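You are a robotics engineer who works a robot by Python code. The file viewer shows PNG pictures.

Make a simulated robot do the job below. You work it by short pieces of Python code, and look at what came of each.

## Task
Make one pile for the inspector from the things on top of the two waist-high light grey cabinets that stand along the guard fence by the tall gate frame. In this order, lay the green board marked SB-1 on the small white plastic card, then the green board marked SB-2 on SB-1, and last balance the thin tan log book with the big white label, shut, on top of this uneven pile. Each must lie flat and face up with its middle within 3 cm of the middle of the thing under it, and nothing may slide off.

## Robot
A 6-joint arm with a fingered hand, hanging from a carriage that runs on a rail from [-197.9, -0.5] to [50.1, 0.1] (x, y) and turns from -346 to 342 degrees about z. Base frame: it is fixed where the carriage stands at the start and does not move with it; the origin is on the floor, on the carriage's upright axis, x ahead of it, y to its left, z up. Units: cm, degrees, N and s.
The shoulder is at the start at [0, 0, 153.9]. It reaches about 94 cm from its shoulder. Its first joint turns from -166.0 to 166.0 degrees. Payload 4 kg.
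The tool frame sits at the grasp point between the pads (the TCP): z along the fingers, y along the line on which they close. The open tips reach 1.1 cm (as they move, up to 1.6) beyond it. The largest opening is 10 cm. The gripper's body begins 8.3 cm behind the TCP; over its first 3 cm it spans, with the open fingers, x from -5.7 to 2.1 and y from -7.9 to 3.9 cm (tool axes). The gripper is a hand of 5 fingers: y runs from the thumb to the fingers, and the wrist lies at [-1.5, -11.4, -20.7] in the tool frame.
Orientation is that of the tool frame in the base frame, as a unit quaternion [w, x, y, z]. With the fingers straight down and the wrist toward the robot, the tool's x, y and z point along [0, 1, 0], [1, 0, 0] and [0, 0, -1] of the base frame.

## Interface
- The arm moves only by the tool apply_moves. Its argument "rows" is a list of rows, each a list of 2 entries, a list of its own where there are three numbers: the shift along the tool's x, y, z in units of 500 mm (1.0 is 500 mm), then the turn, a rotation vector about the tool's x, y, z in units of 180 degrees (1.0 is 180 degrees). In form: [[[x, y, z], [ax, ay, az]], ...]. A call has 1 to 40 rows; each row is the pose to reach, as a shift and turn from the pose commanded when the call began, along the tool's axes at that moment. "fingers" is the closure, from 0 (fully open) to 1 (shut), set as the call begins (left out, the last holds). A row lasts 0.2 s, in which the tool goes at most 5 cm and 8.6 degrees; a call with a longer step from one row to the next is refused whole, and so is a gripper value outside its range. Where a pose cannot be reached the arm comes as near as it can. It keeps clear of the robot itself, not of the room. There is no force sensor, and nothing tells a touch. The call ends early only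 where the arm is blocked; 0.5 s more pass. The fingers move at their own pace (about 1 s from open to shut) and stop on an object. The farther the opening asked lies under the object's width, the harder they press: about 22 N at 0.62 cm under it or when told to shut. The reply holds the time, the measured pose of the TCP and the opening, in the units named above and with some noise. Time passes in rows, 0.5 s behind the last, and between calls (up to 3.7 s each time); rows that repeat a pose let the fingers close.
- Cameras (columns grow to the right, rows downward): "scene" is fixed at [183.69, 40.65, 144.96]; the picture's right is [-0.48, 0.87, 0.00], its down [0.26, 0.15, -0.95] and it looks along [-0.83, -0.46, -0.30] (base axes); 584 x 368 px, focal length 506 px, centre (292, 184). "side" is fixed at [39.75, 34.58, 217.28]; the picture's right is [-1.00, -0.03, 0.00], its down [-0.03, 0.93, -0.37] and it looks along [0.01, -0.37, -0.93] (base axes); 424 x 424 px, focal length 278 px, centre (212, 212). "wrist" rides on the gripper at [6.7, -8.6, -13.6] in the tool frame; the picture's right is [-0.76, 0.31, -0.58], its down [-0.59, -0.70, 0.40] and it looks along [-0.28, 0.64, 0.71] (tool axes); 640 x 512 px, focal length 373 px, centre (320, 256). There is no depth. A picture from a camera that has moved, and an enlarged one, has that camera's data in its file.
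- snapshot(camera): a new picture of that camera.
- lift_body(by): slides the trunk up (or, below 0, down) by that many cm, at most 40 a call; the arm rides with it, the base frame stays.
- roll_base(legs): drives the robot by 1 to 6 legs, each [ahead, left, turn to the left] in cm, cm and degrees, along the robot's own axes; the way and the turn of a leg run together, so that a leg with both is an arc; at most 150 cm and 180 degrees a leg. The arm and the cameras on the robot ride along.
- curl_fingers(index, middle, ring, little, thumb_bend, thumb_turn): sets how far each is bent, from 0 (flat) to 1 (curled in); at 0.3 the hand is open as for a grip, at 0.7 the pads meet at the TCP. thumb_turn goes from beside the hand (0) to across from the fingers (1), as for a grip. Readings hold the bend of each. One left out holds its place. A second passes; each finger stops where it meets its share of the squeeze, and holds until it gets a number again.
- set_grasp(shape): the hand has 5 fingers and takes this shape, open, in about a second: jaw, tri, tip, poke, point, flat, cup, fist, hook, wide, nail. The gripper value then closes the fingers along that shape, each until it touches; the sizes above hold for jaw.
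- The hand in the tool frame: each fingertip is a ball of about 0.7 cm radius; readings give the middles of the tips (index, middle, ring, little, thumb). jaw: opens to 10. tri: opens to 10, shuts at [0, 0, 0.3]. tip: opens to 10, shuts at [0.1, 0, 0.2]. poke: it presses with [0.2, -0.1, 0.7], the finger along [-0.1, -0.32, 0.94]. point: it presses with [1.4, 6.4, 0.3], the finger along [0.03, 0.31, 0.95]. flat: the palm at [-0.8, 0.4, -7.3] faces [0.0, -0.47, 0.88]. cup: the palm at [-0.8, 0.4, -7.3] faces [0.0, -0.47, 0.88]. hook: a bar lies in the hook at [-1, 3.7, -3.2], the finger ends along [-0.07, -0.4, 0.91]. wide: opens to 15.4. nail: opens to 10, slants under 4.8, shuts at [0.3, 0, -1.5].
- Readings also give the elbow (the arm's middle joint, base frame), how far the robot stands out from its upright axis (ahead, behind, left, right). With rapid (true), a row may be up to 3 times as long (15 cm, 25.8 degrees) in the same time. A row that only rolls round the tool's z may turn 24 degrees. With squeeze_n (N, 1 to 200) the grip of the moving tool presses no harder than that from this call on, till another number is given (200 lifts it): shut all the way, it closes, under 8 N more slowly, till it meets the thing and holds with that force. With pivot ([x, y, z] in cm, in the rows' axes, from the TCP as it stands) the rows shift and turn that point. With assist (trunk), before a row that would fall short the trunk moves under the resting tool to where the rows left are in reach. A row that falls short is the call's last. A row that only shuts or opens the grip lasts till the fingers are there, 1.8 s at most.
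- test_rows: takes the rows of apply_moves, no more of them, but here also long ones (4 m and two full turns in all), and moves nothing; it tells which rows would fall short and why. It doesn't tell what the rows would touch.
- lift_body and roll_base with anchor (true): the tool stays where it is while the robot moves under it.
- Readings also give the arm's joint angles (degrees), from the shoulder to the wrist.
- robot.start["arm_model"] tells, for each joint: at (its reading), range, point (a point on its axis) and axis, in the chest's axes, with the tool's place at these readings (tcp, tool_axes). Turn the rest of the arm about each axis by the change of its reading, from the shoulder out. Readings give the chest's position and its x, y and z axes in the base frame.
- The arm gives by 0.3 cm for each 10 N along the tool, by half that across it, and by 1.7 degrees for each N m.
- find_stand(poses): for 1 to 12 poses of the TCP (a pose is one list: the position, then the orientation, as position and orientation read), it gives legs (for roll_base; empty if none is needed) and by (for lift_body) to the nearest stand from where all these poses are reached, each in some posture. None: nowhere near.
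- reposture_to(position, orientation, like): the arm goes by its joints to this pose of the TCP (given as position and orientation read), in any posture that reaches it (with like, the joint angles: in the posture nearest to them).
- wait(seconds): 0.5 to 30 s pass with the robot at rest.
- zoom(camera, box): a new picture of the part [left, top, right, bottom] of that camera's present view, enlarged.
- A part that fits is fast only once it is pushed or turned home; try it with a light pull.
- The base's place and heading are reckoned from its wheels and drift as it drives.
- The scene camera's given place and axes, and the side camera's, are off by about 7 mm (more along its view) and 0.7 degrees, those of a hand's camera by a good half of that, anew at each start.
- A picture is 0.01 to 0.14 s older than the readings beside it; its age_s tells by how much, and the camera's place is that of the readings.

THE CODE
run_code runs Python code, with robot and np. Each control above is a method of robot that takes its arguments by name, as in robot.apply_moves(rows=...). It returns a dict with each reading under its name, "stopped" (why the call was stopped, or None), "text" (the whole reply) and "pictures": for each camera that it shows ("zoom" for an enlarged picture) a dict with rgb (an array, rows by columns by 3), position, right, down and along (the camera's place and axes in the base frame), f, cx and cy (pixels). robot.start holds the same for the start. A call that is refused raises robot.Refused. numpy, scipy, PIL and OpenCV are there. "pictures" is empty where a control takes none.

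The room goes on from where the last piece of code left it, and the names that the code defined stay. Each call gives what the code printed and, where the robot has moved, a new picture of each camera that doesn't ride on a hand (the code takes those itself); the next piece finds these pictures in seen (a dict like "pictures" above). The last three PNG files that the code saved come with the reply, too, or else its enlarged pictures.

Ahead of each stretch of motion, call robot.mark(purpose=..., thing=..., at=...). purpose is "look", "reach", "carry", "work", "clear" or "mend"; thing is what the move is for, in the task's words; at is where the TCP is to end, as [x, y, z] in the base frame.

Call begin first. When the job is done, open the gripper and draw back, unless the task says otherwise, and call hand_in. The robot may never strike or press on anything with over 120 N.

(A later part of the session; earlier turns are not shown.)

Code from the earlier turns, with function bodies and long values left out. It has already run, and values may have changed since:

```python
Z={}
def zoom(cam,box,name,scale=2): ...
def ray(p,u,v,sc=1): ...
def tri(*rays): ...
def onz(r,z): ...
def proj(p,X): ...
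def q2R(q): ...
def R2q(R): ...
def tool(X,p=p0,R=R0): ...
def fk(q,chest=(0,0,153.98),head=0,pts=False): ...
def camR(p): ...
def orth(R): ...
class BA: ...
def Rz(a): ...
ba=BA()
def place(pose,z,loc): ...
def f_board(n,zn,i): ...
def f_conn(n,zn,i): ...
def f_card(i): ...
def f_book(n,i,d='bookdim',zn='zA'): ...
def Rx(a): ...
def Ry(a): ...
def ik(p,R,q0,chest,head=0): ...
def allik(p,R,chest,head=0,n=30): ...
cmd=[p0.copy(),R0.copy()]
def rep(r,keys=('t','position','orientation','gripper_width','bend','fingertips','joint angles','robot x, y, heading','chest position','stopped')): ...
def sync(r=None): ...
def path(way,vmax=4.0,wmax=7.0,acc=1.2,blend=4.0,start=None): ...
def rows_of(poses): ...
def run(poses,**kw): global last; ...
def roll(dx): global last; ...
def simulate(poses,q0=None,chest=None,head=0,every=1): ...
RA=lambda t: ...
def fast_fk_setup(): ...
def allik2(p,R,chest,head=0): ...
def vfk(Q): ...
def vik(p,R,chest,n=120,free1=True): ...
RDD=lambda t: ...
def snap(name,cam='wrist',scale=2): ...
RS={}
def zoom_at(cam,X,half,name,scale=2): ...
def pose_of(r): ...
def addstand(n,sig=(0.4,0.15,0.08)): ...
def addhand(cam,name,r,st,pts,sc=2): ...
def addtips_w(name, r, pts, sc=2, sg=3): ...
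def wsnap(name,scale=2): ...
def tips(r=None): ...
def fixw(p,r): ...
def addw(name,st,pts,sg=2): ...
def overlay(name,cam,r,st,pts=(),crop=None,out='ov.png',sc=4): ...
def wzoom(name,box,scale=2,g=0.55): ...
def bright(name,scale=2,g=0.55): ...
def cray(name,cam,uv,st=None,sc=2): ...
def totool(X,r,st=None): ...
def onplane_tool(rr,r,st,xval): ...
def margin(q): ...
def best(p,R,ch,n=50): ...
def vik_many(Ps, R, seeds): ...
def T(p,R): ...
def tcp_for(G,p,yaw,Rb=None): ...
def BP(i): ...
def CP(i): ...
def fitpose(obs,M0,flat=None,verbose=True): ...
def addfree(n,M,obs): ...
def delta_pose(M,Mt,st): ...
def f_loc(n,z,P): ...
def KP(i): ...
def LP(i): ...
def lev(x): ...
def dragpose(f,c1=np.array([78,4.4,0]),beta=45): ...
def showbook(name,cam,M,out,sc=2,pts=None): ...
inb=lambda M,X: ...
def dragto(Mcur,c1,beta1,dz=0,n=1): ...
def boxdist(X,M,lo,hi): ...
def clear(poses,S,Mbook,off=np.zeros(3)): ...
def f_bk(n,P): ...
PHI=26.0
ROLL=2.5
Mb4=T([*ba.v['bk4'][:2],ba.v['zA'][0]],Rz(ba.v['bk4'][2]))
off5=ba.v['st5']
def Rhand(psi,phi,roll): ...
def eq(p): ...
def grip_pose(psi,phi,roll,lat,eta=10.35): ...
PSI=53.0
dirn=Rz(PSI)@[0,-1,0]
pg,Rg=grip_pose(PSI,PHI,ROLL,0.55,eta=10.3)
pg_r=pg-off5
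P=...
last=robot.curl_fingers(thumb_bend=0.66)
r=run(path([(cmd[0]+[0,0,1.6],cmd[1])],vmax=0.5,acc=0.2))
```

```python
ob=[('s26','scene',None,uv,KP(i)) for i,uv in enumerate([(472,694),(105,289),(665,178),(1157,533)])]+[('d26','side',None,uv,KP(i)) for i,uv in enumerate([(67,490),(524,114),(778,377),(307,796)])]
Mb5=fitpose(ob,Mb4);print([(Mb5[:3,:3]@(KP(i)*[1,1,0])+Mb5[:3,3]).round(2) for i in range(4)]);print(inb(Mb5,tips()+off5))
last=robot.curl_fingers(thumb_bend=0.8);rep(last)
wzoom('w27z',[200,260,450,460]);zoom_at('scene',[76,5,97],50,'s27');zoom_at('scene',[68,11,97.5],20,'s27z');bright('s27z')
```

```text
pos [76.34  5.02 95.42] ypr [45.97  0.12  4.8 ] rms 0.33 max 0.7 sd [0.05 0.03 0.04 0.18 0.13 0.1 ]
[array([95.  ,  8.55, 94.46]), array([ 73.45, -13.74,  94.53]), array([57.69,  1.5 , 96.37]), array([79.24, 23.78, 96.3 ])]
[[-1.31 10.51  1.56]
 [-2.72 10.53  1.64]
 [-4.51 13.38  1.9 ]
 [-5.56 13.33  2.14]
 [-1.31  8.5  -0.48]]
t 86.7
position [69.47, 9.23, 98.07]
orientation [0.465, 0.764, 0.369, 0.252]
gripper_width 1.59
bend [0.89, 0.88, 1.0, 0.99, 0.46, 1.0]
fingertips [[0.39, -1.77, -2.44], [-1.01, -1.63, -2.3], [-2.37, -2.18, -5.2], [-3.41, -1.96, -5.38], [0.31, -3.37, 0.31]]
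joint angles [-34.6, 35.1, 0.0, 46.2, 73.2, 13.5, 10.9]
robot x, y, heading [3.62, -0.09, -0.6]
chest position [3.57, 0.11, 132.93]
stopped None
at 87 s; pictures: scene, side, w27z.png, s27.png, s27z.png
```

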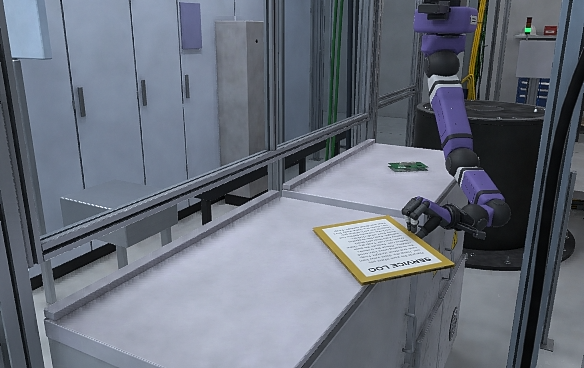

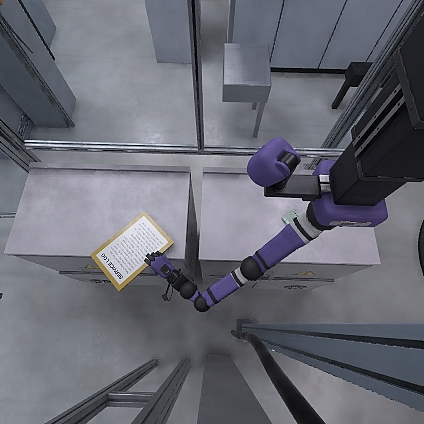

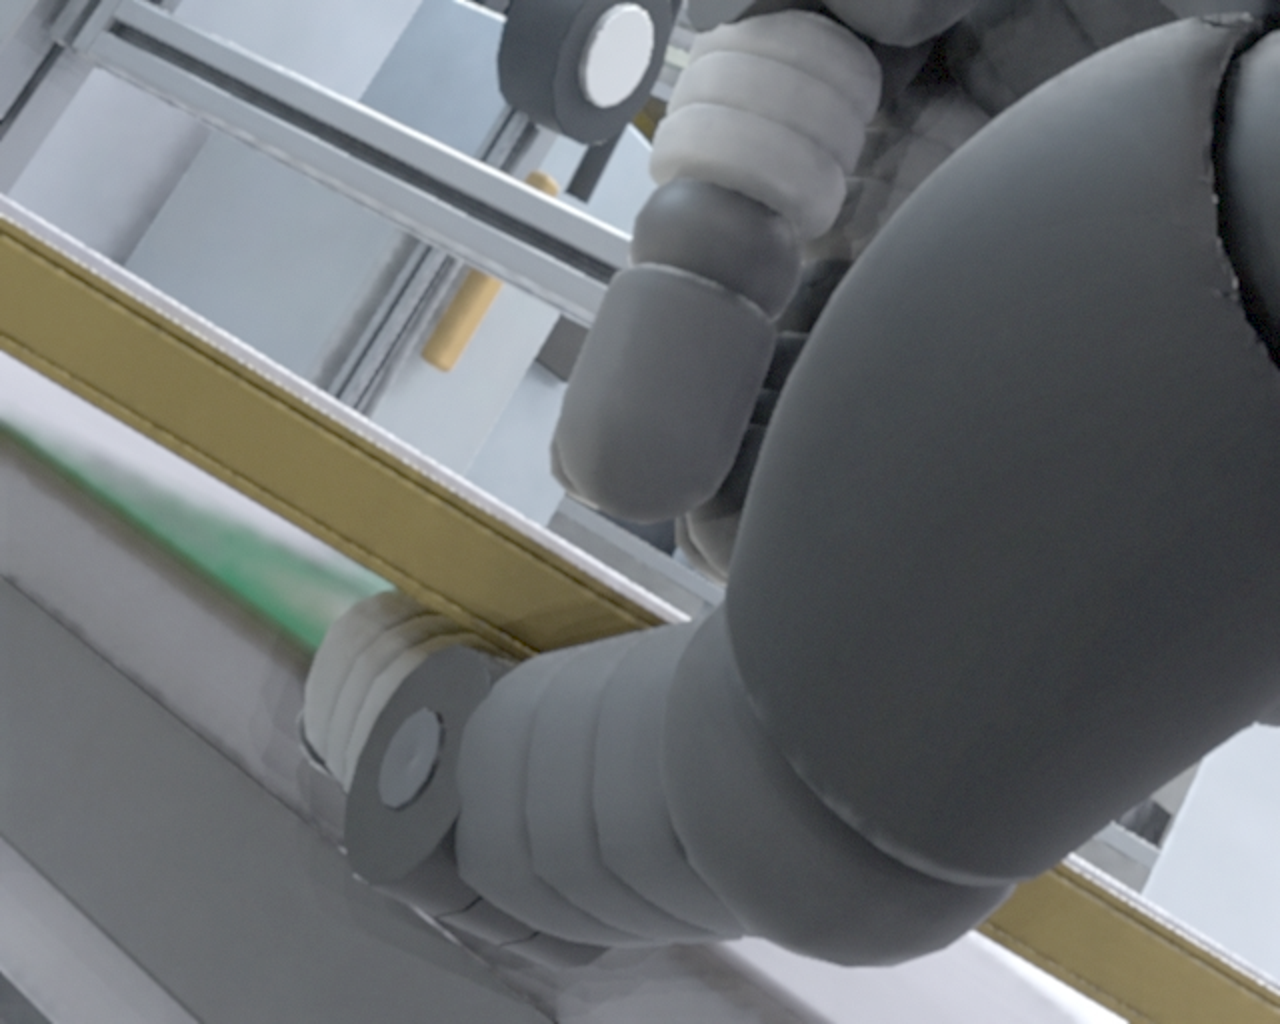

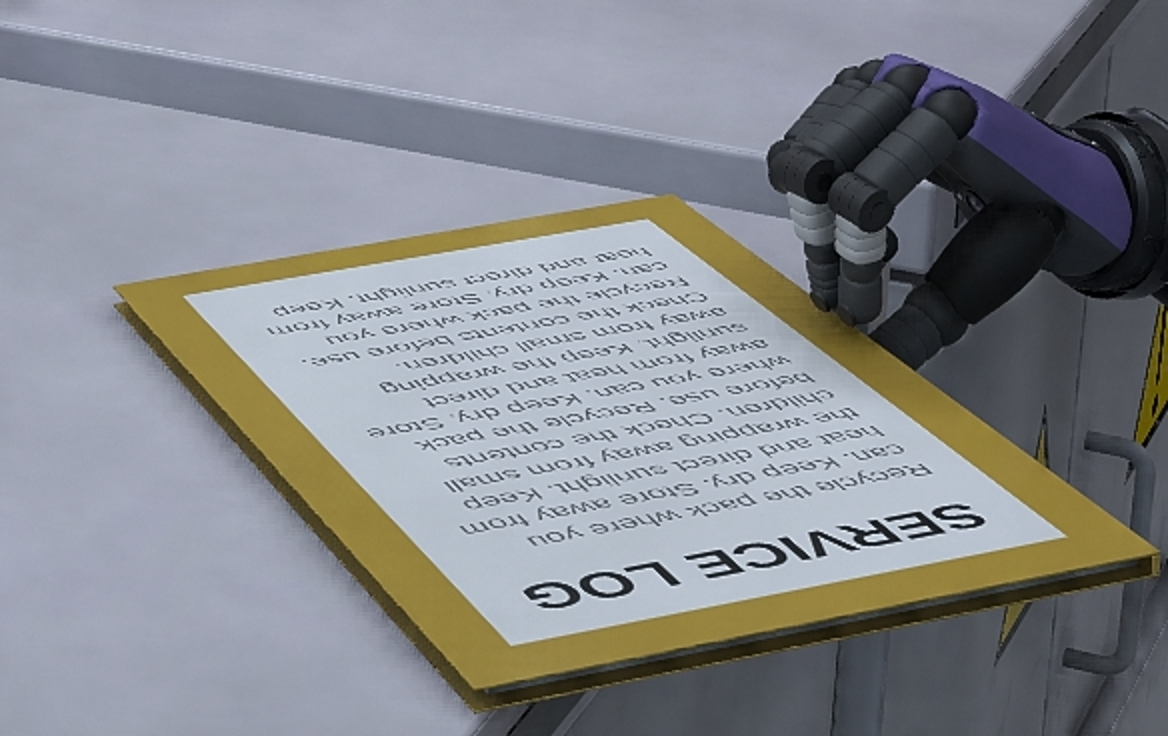

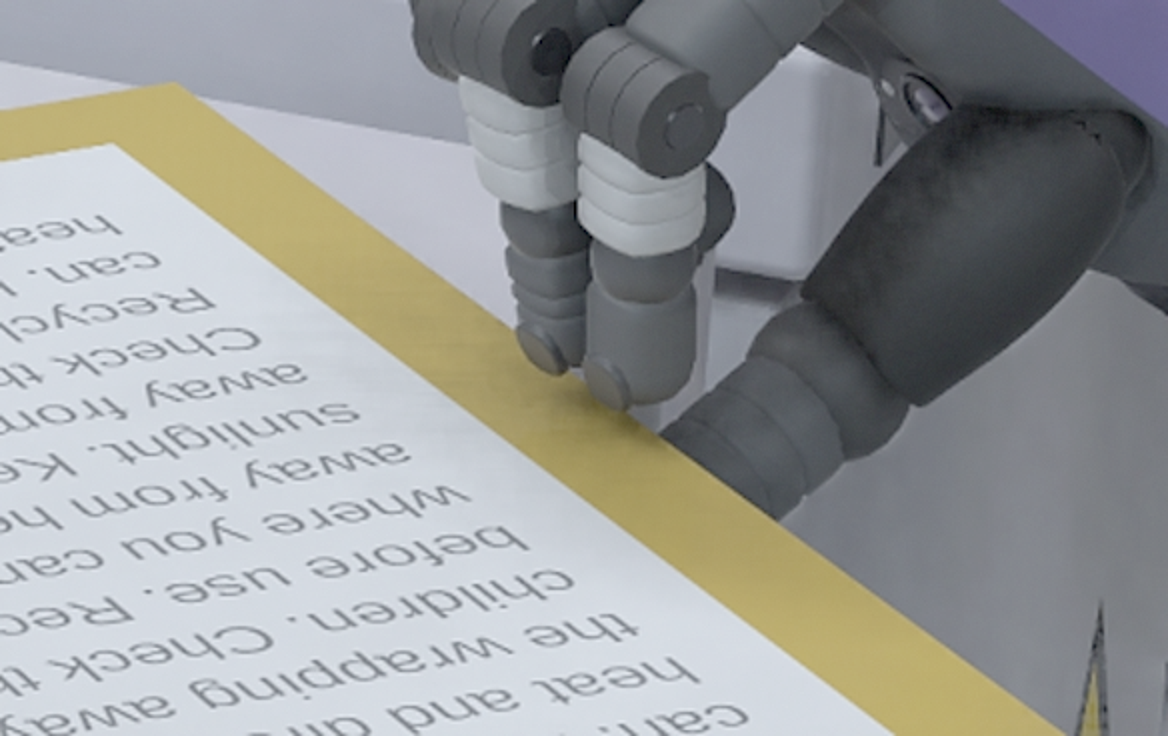

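```python
last=robot.wait(seconds=1.5);rep(last)
wzoom('w28z',[200,260,450,460]);zoom_at('scene',[76,5,97],50,'s28');zoom_at('scene',[68,11,97.5],20,'s28z');bright('s28z')
```

```text
t 88.2
position [69.46, 9.21, 98.04]
orientation [0.465, 0.764, 0.369, 0.252]
gripper_width 1.05
bend [0.89, 0.88, 1.0, 0.99, 0.47, 1.0]
fingertips [[0.48, -1.82, -2.37], [-1.01, -1.63, -2.3], [-2.37, -2.18, -5.2], [-3.41, -1.96, -5.38], [0.38, -3.01, -0.17]]
joint angles [-34.5, 35.0, 0.0, 46.3, 73.2, 13.4, 10.8]
robot x, y, heading [3.62, -0.09, -0.6]
chest position [3.56, 0.11, 132.93]
stopped None
at 88 s; pictures: scene, side, w28z.png, s28.png, s28z.png
```

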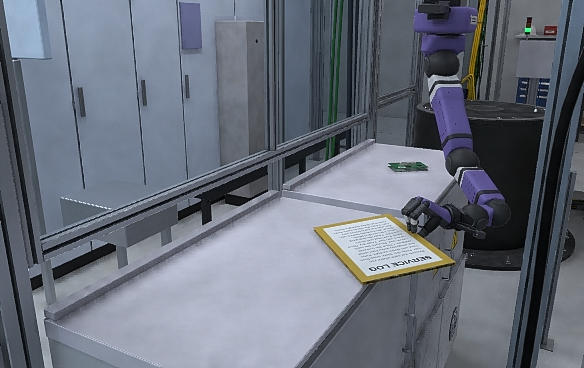

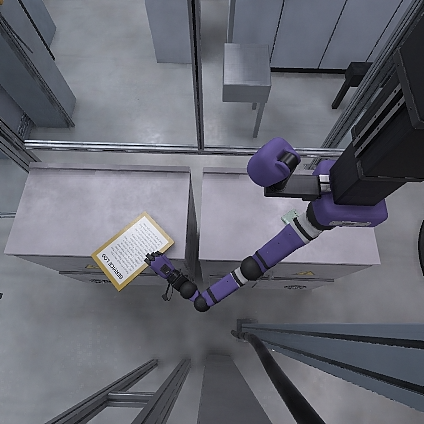

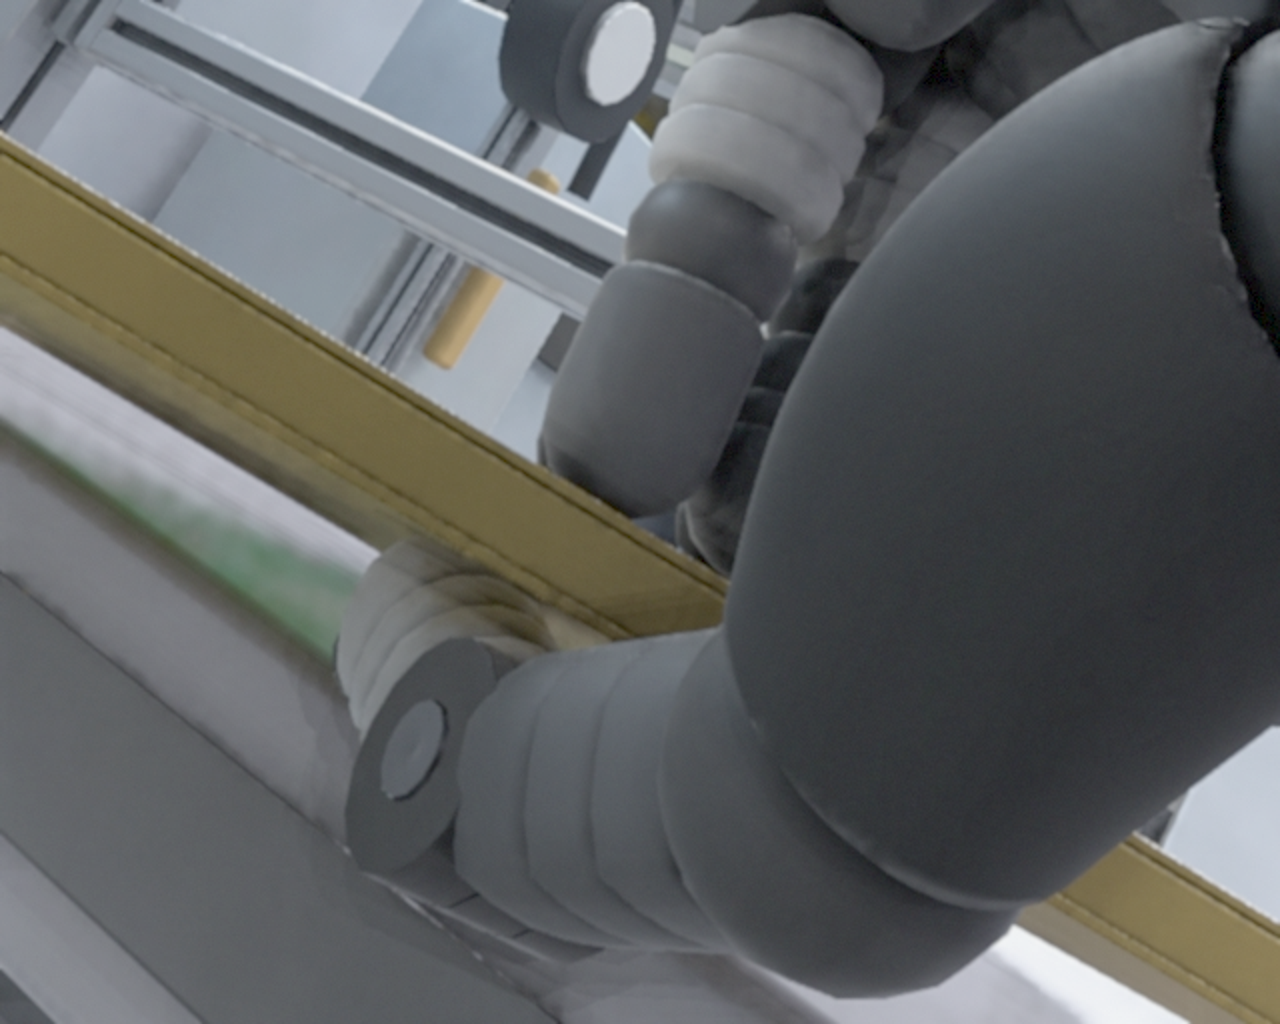

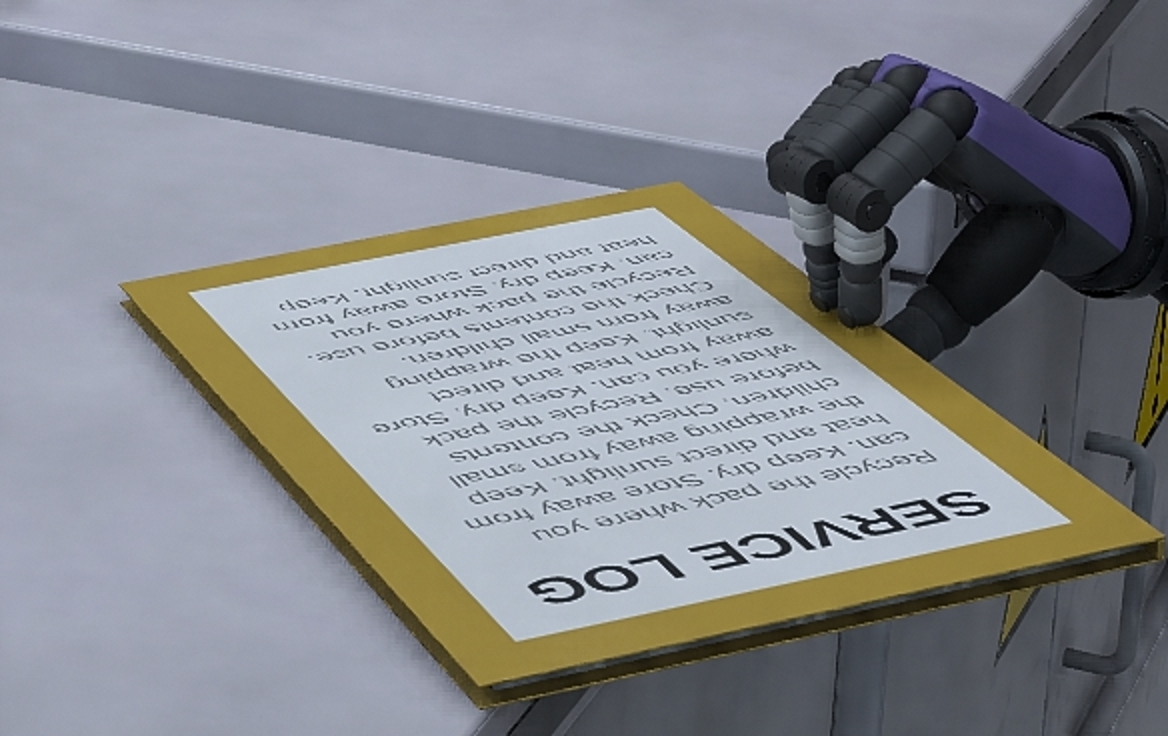

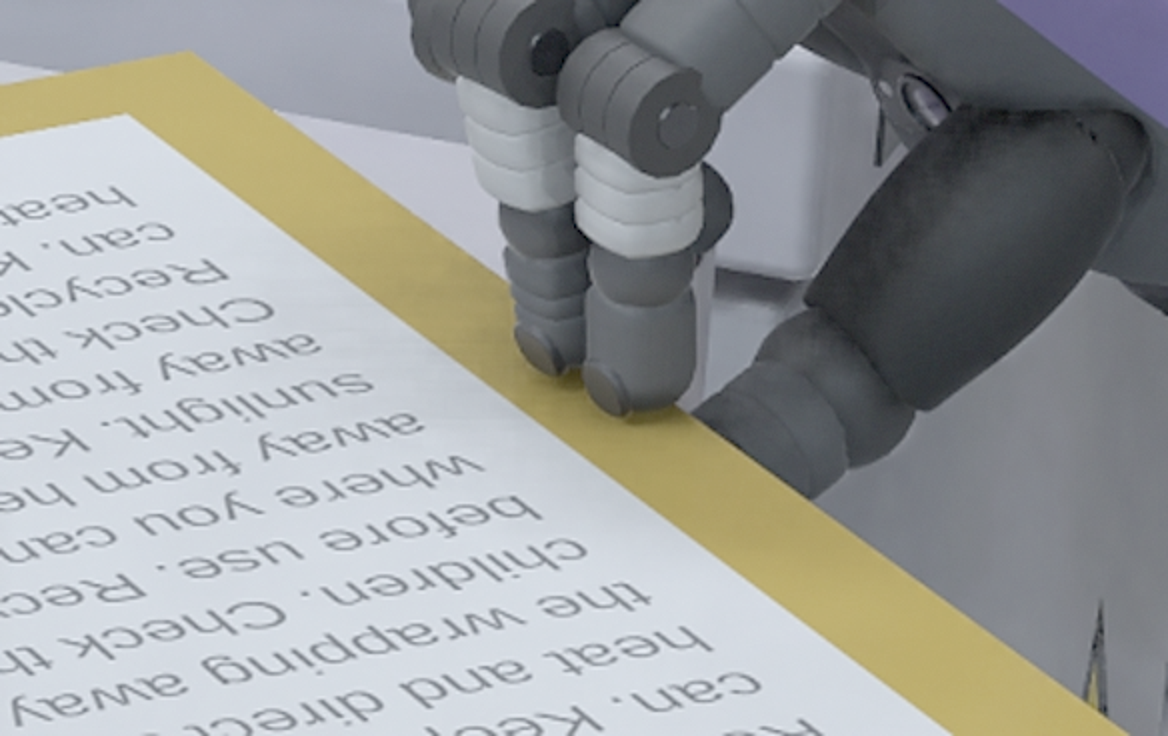

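```python
last=robot.wait(seconds=1.5);rep(last)
wzoom('w29z',[200,260,450,460]);zoom_at('scene',[76,5,97],50,'s29');zoom_at('scene',[68,11,97.5],20,'s29z');bright('s29z')
```

```text
t 89.7
position [69.46, 9.25, 98.03]
orientation [0.465, 0.764, 0.37, 0.252]
gripper_width 1.05
bend [0.89, 0.88, 1.0, 0.99, 0.47, 1.0]
fingertips [[0.37, -1.6, -2.29], [-0.96, -1.67, -2.3], [-2.37, -2.18, -5.2], [-3.41, -1.96, -5.38], [0.38, -2.9, -0.08]]
joint angles [-34.6, 35.0, 0.0, 46.5, 73.1, 13.4, 10.7]
robot x, y, heading [3.62, -0.09, -0.6]
chest position [3.56, 0.12, 132.93]
stopped None
at 90 s; pictures: scene, side, w29z.png, s29.png, s29z.png
```

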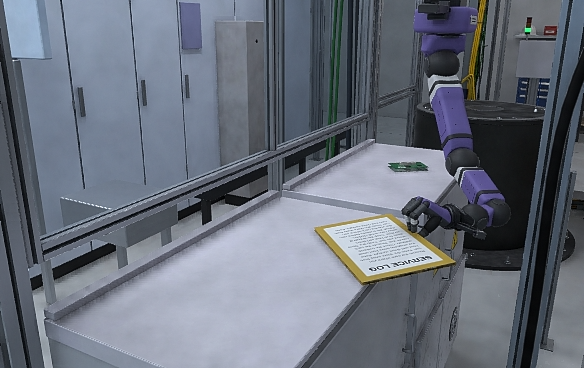

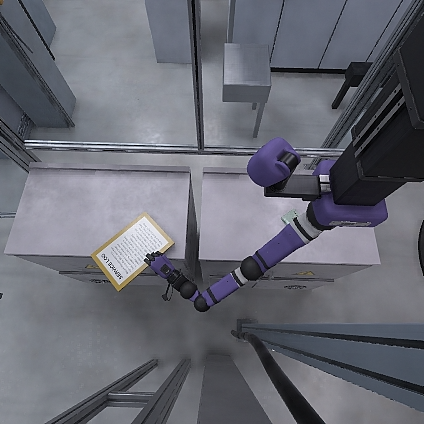

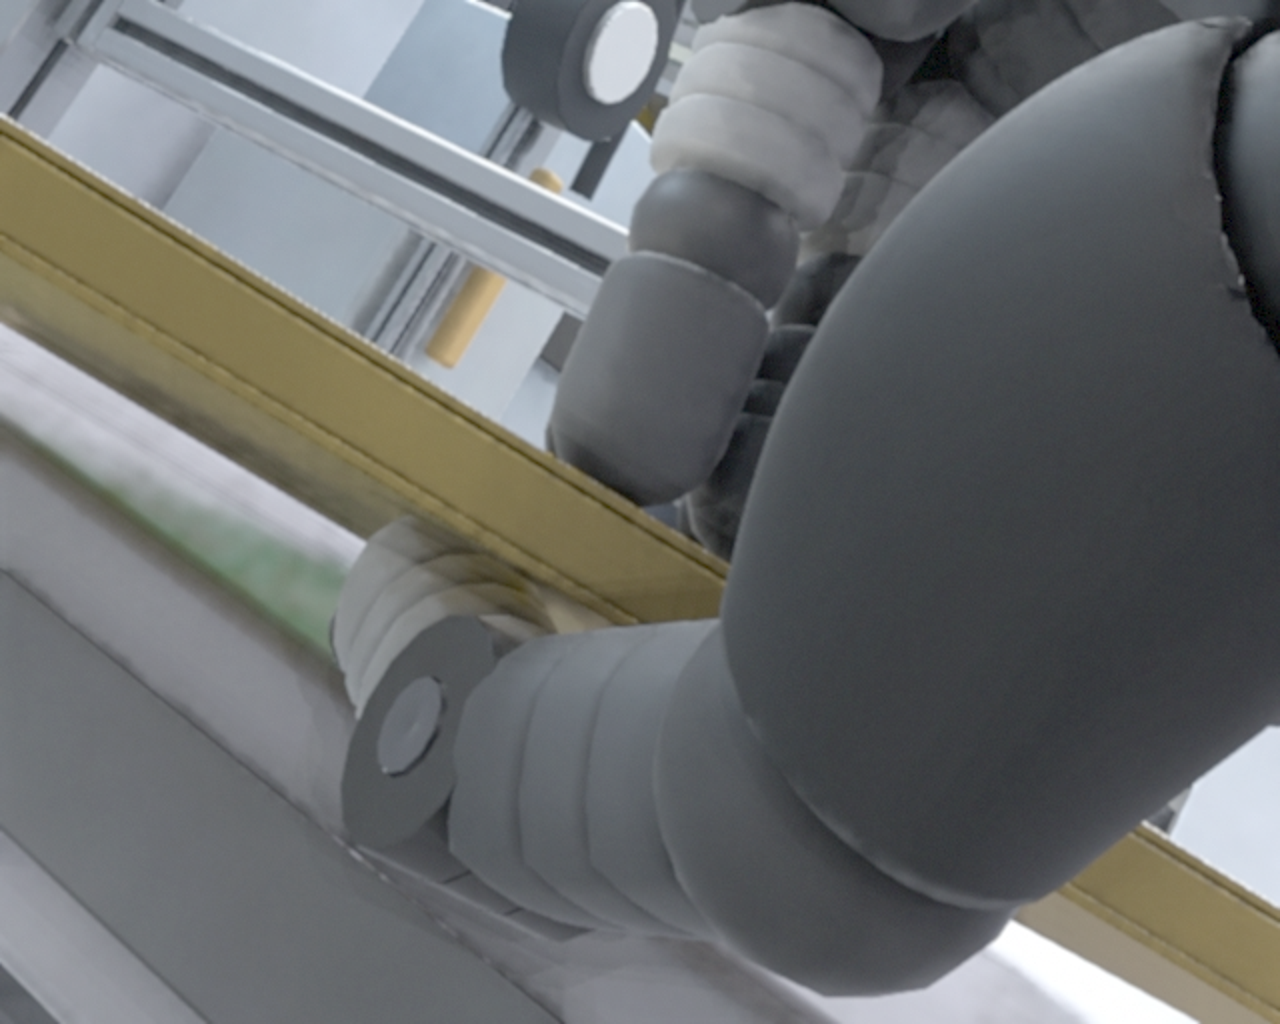

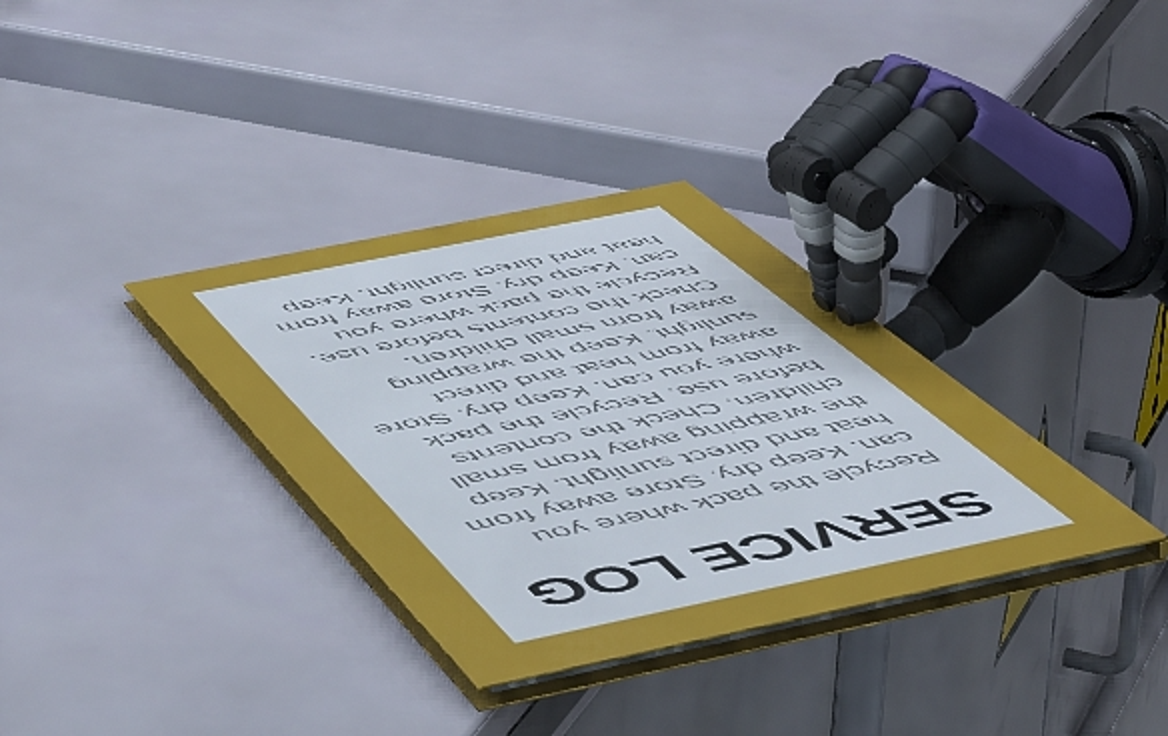

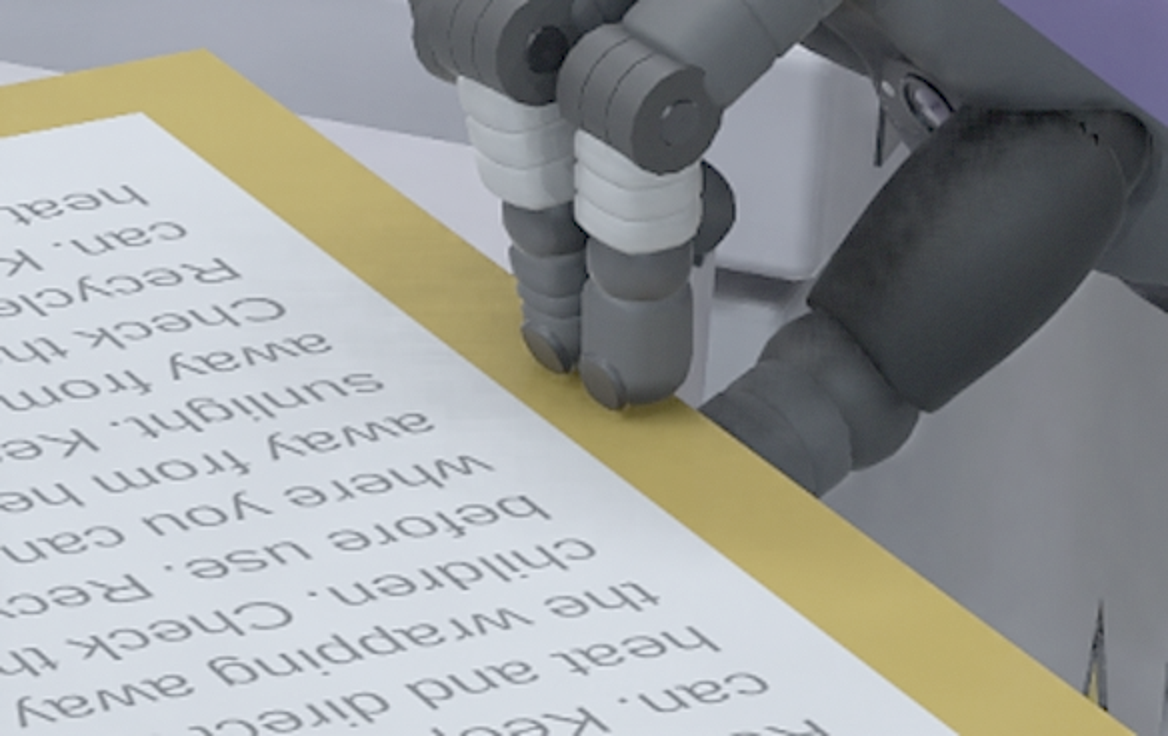

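```python
import cv2
def shift(a,b,box):
    A=cv2.GaussianBlur(cv2.cvtColor(Z[a]['rgb'],cv2.COLOR_RGB2GRAY).astype(np.float32),(0,0),1);B=cv2.GaussianBlur(cv2.cvtColor(Z[b]['rgb'],cv2.COLOR_RGB2GRAY).astype(np.float32),(0,0),1)
    m=np.zeros(A.shape,np.uint8);m[box[1]:box[3],box[0]:box[2]]=255
    l,t,r_,b_=box;tpl=A[t:b_,l:r_];res=cv2.matchTemplate(B,tpl,cv2.TM_CCOEFF_NORMED);y,x=np.unravel_index(res.argmax(),res.shape)
    sub=lambda u,v,w:(u-w)/(2*(u-2*v+w))
    return np.array([x+sub(*res[y,x-1:x+2])-l,y+sub(*res[y-1:y+2,x])-t])*2,res.max().round(2)
for box in((205,150,255,190),(190,60,245,120),(60,10,150,70)):
    print(box)
    for a,b in(('w24z','w25z'),('w27z','w26z'),('w27z','w28z'),('w27z','w29z')):
        s,c=shift(a,b,box);print(' ',a,b,s,c,'up deg %.2f'%np.degrees(s@[0.55,-0.83]/(2*Z[a]['f'])))
ob=[('s29','scene',None,uv,KP(i)) for i,uv in((0,(480,689)),(1,(124,284)),(2,(685,180)))]+[('s29','scene',None,uv,LP(i)) for i,uv in enumerate([(516,642),(193,292),(660,207),(1073,523)])]
Mb6=fitpose(ob,Mb5);print([(Mb6[:3,:3]@(KP(i)*[1,1,0])+Mb6[:3,3]).round(2) for i in range(4)]);print(inb(Mb6,tips()+off5))
```

```text
(205, 150, 255, 190)
  w24z w25z [ 5.26 -6.55] 0.94 up deg 0.25
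  w27z w26z [  7.74 -12.45] 0.95 up deg 0.44
  w27z w28z [ 1.33 -2.67] 1.0 up deg 0.09
  w27z w29z [ 4.32 -4.03] 0.99 up deg 0.17
(190, 60, 245, 120)
  w24z w25z [-0.72  4.37] 0.98 up deg -0.12
  w27z w26z [-2.76  2.44] 0.99 up deg -0.11
  w27z w28z [ 1.77 -1.91] 1.0 up deg 0.08
  w27z w29z [ 5.92 -2.06] 1.0 up deg 0.15
(60, 10, 150, 70)
  w24z w25z [-1.87  3.98] 0.99 up deg -0.13
  w27z w26z [-6.51  0.26] 0.99 up deg -0.11
  w27z w28z [-2.16 -3.91] 1.0 up deg 0.06
  w27z w29z [ 6.81 -2.42] 0.99 up deg 0.17
pos [75.87  5.34 95.35] ypr [45.15  0.12  4.38] rms 0.44 max 0.9 sd [0.28 0.1  0.13 0.17 0.13 0.1 ]
[array([94.57,  8.59, 94.48]), array([ 72.71, -13.39,  94.54]), array([57.16,  2.09, 96.22]), array([79.02, 24.06, 96.16])]
[[-1.59 10.34  1.62]
 [-2.9  10.19  1.52]
 [-4.73 12.84  2.08]
 [-5.78 12.78  2.31]
 [-1.29  8.8  -0.4 ]]
at 90 s; pictures: none, as the robot has not moved
```

```python
last=robot.wait(seconds=3.0);rep(last)
wzoom('w30z',[200,260,450,460]);zoom_at('scene',[76,5,97],52,'s30')
def upd(a,b):
    for box in((190,60,245,120),(60,10,150,70)):
        s,c=shift(a,b,box);print(' ',a,b,s,c,'up deg %.2f'%np.degrees(s@[0.55,-0.83]/(2*Z[a]['f'])))
upd('w27z','w30z')
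```

```text
t 92.7
position [69.45, 9.23, 98.02]
orientation [0.465, 0.764, 0.37, 0.25]
gripper_width 1.06
bend [0.89, 0.88, 1.0, 0.99, 0.47, 1.0]
fingertips [[0.49, -1.83, -2.35], [-0.9, -1.62, -2.26], [-2.37, -2.18, -5.2], [-3.41, -1.96, -5.38], [0.57, -2.93, 0.03]]
joint angles [-34.6, 35.0, 0.0, 46.4, 73.2, 13.3, 10.5]
robot x, y, heading [3.62, -0.09, -0.6]
chest position [3.55, 0.11, 132.93]
stopped None
  w27z w30z [ 1.34 -5.63] 0.99 up deg 0.16
  w27z w30z [ 0.34 -8.16] 0.99 up deg 0.21
at 93 s; pictures: scene, side, w30z.png, s30.png
```

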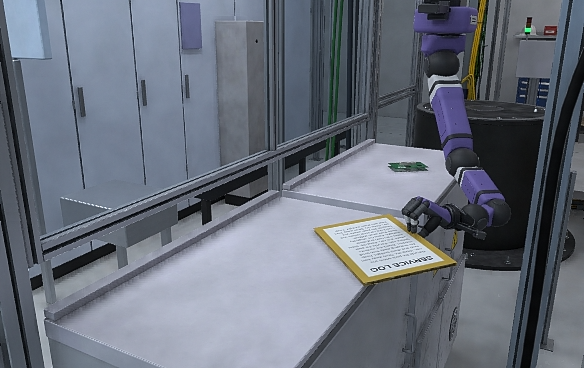

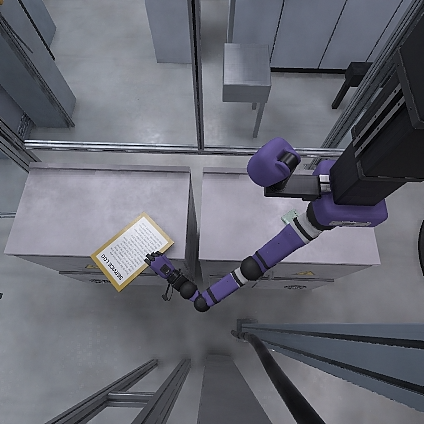

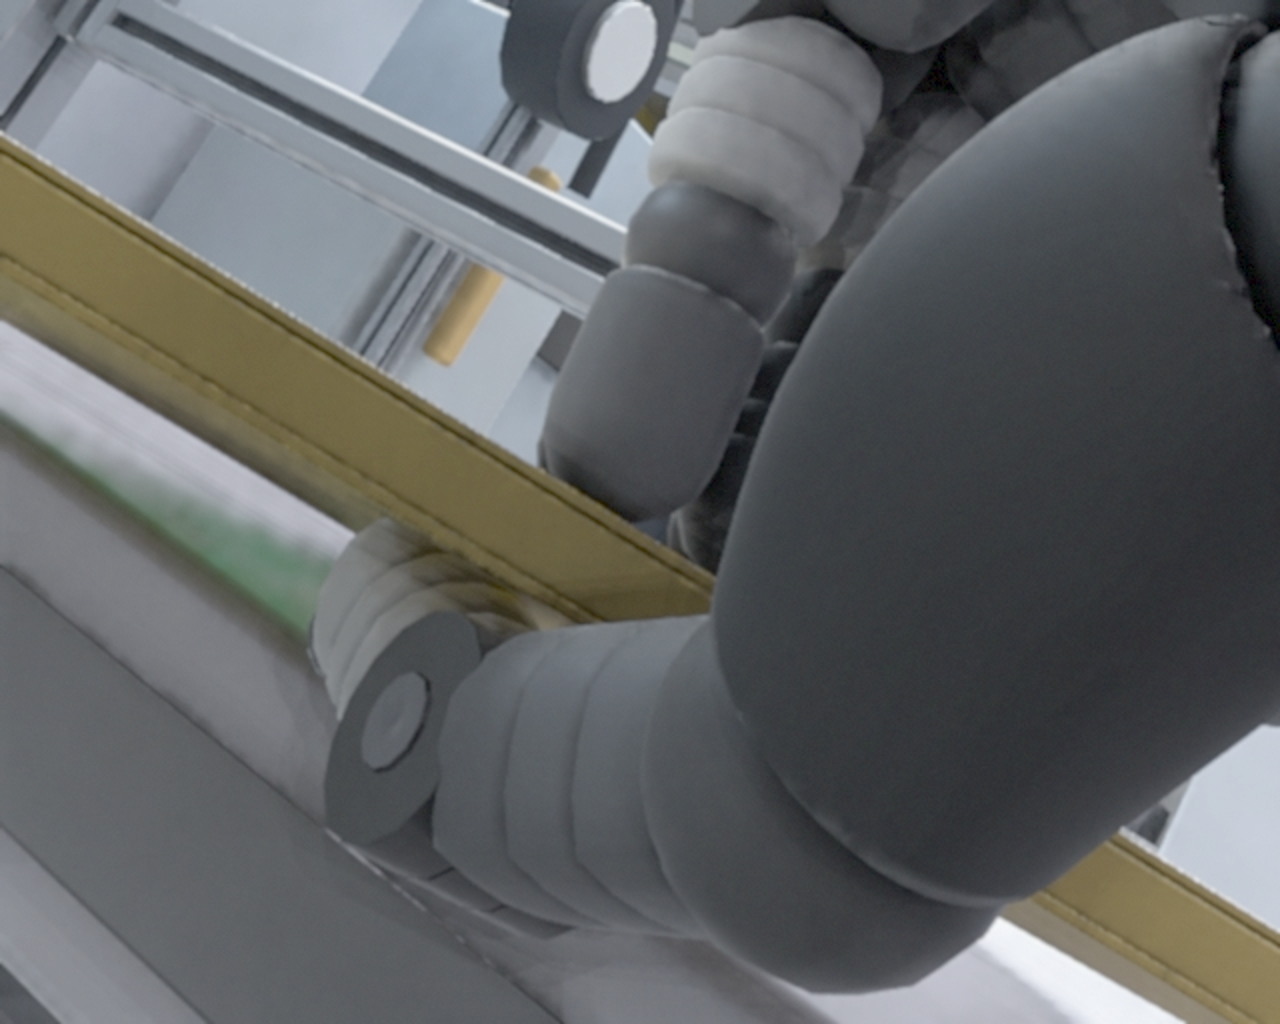

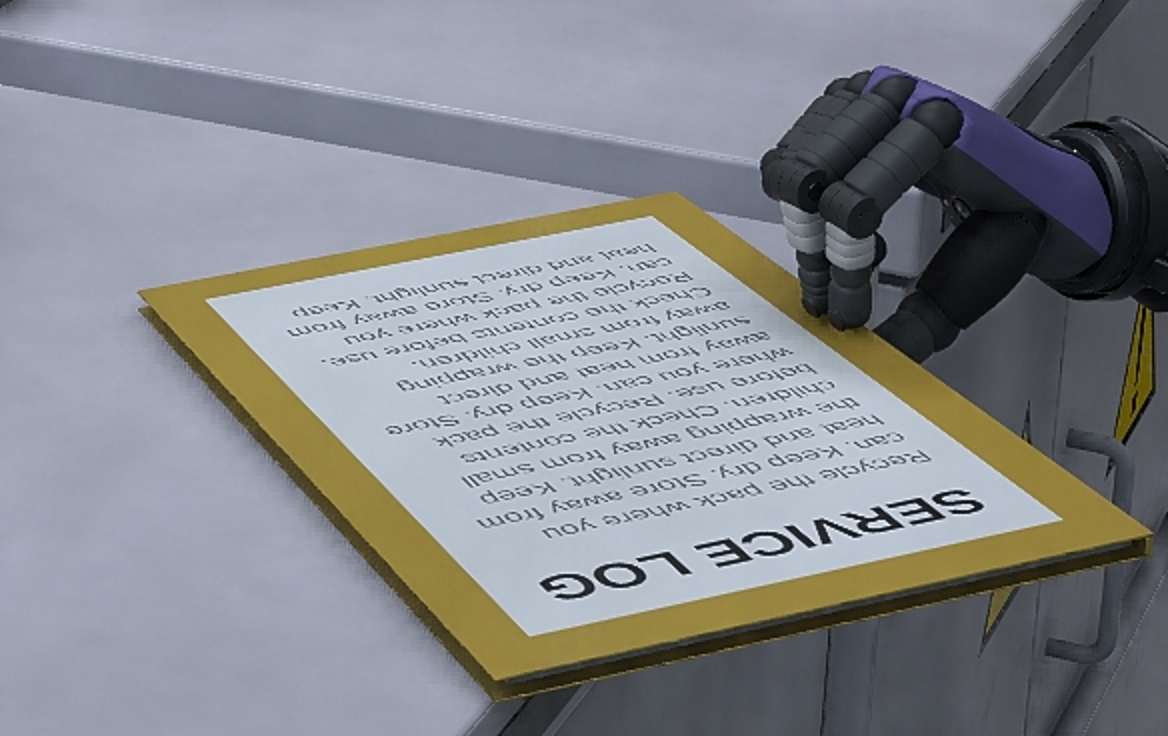

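```python
def wtool(name,uv,x):
    return onplane_tool(cray(name,'wrist',uv),RS[name],None,x)
for name,uv,dx in(('w22z',(250,766),0),('w23z',(267,766),0),('w24z',(417,818),0),('w25z',(449,650),0.06),('w26z',(452,643),0.06),('w27z',(410,758),.22),('w29z',(409,725),.3),('w30z',(394,721),.45)):
    ip=wtool(name,uv,0.8+dx);tp=np.array(RS[name]['fingertips'][4]);v=tp-ip
    print(name,'IP',ip,'tip',tp,'distal deg %.0f len %.2f'%(np.degrees(np.arctan2(v[1],v[2])),np.hypot(v[1],v[2])))
for name,uv in(('w25z',(545,555)),('w26z',(545,550))):
    print(name,[wtool(name,uv,x) for x in(0,0.5,1)])
for M_,nm in((Mb5,'w26z'),(Mb6,'w29z')):
    p,R=pose_of(RS[nm]);Gt=np.linalg.inv(T(p+off5,R))@M_
    print(nm,[(Gt@[x,y,z,1])[:3].round(2) for x,y,z in((-1.3,11,0),(-1.3,11,.8),(-1.3,8.5,0),(0,0,.4))])
```

```text
w22z IP [ 0.8  -5.09 -1.81] tip [ 0.03 -3.97  0.29] distal deg 28 len 2.38
w23z IP [ 0.8  -5.1  -2.01] tip [ 0.03 -3.97  0.29] distal deg 26 len 2.56
w24z IP [ 0.8  -5.1  -1.99] tip [ 0.03 -3.97  0.29] distal deg 26 len 2.55
w25z IP [ 0.86 -3.84 -1.59] tip [ 0.11 -2.75  0.65] distal deg 26 len 2.49
w26z IP [ 0.86 -3.78 -1.59] tip [ 0.1  -2.57  0.58] distal deg 29 len 2.48
w27z IP [ 1.02 -4.79 -2.  ] tip [ 0.31 -3.37  0.31] distal deg 32 len 2.71
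w29z IP [ 1.1  -4.59 -1.95] tip [ 0.38 -2.9  -0.08] distal deg 42 len 2.52
w30z IP [ 1.25 -4.65 -2.02] tip [ 0.57 -2.93  0.03] distal deg 40 len 2.68
w25z [array([ 0.  , -2.39, -0.79]), array([ 0.5 , -2.88, -1.78]), array([ 1.  , -3.37, -2.77])]
w26z [array([ 0.  , -2.34, -0.76]), array([ 0.5 , -2.83, -1.75]), array([ 1.  , -3.33, -2.74])]
w26z [array([ 0.45, -3.03, -1.9 ]), array([ 0.47, -2.28, -2.19]), array([ 0.13, -2.12,  0.41]), array([0.34, 1.36, 8.28])]
w29z [array([ 0.69, -3.34, -2.25]), array([ 0.72, -2.6 , -2.55]), array([ 0.34, -2.41,  0.05]), array([0.43, 1.15, 7.88])]
at 93 s; pictures: none, as the robot has not moved
```

```python
robot.mark(purpose='mend',thing='thin tan log book',at=[69.4,9.1,96.6])
PHI=23.5;PSI=53.5
Mb4=T([75.95,5.3,ba.v['zA'][0]],Rz(45.5))
th=np.array([0.1,-2.6,0.55])
pg,Rg=grip_pose(PSI,PHI,ROLL,0.5,eta=10.3);print(pg,(pg+Rg@th))
tg=(pg-off5+[0,0,0.05],Rg)
simulate([tg],head=-.5)
r=run(path([tg],vmax=0.6,wmax=1.2,acc=0.25));rep(r,('position','joint angles'))
last=robot.curl_fingers(thumb_bend=0.42);rep(last)
wzoom('w31z',[200,260,450,460]);zoom_at('scene',[76,5,96],52,'s31');zoom_at('side',[76,5,96],50,'d31')
```

```text
[69.28  9.35 96.72] [68.98  9.83 94.12]
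0 [69.24  9.16 96.63] [-35.  38.  34.  76.  19.  20.] e0.00 elbow [ 25.  15. 106.] j4 [44. 27. 95.] j5 [49. 22. 94.]
rows 5 err [0.07 0.03 0.  ] [ 0.1   0.58 -0.12] stopped None
position [69.31, 9.19, 96.63]
joint angles [-34.6, 38.0, 0.0, 35.3, 75.7, 17.8, 19.0]
t 95.4
position [69.28, 9.19, 96.68]
orientation [0.479, 0.753, 0.366, 0.261]
gripper_width 2.13
bend [0.89, 0.88, 1.0, 0.99, 0.41, 1.0]
fingertips [[0.44, -1.81, -2.26], [-0.85, -1.61, -2.32], [-2.37, -2.18, -5.2], [-3.41, -1.96, -5.38], [0.13, -4.33, 0.26]]
joint angles [-34.7, 37.8, 0.0, 35.5, 75.8, 17.9, 19.1]
robot x, y, heading [3.62, -0.09, -0.6]
chest position [3.57, 0.12, 132.93]
stopped None
at 95 s; pictures: scene, side, w31z.png, s31.png, d31.png
```

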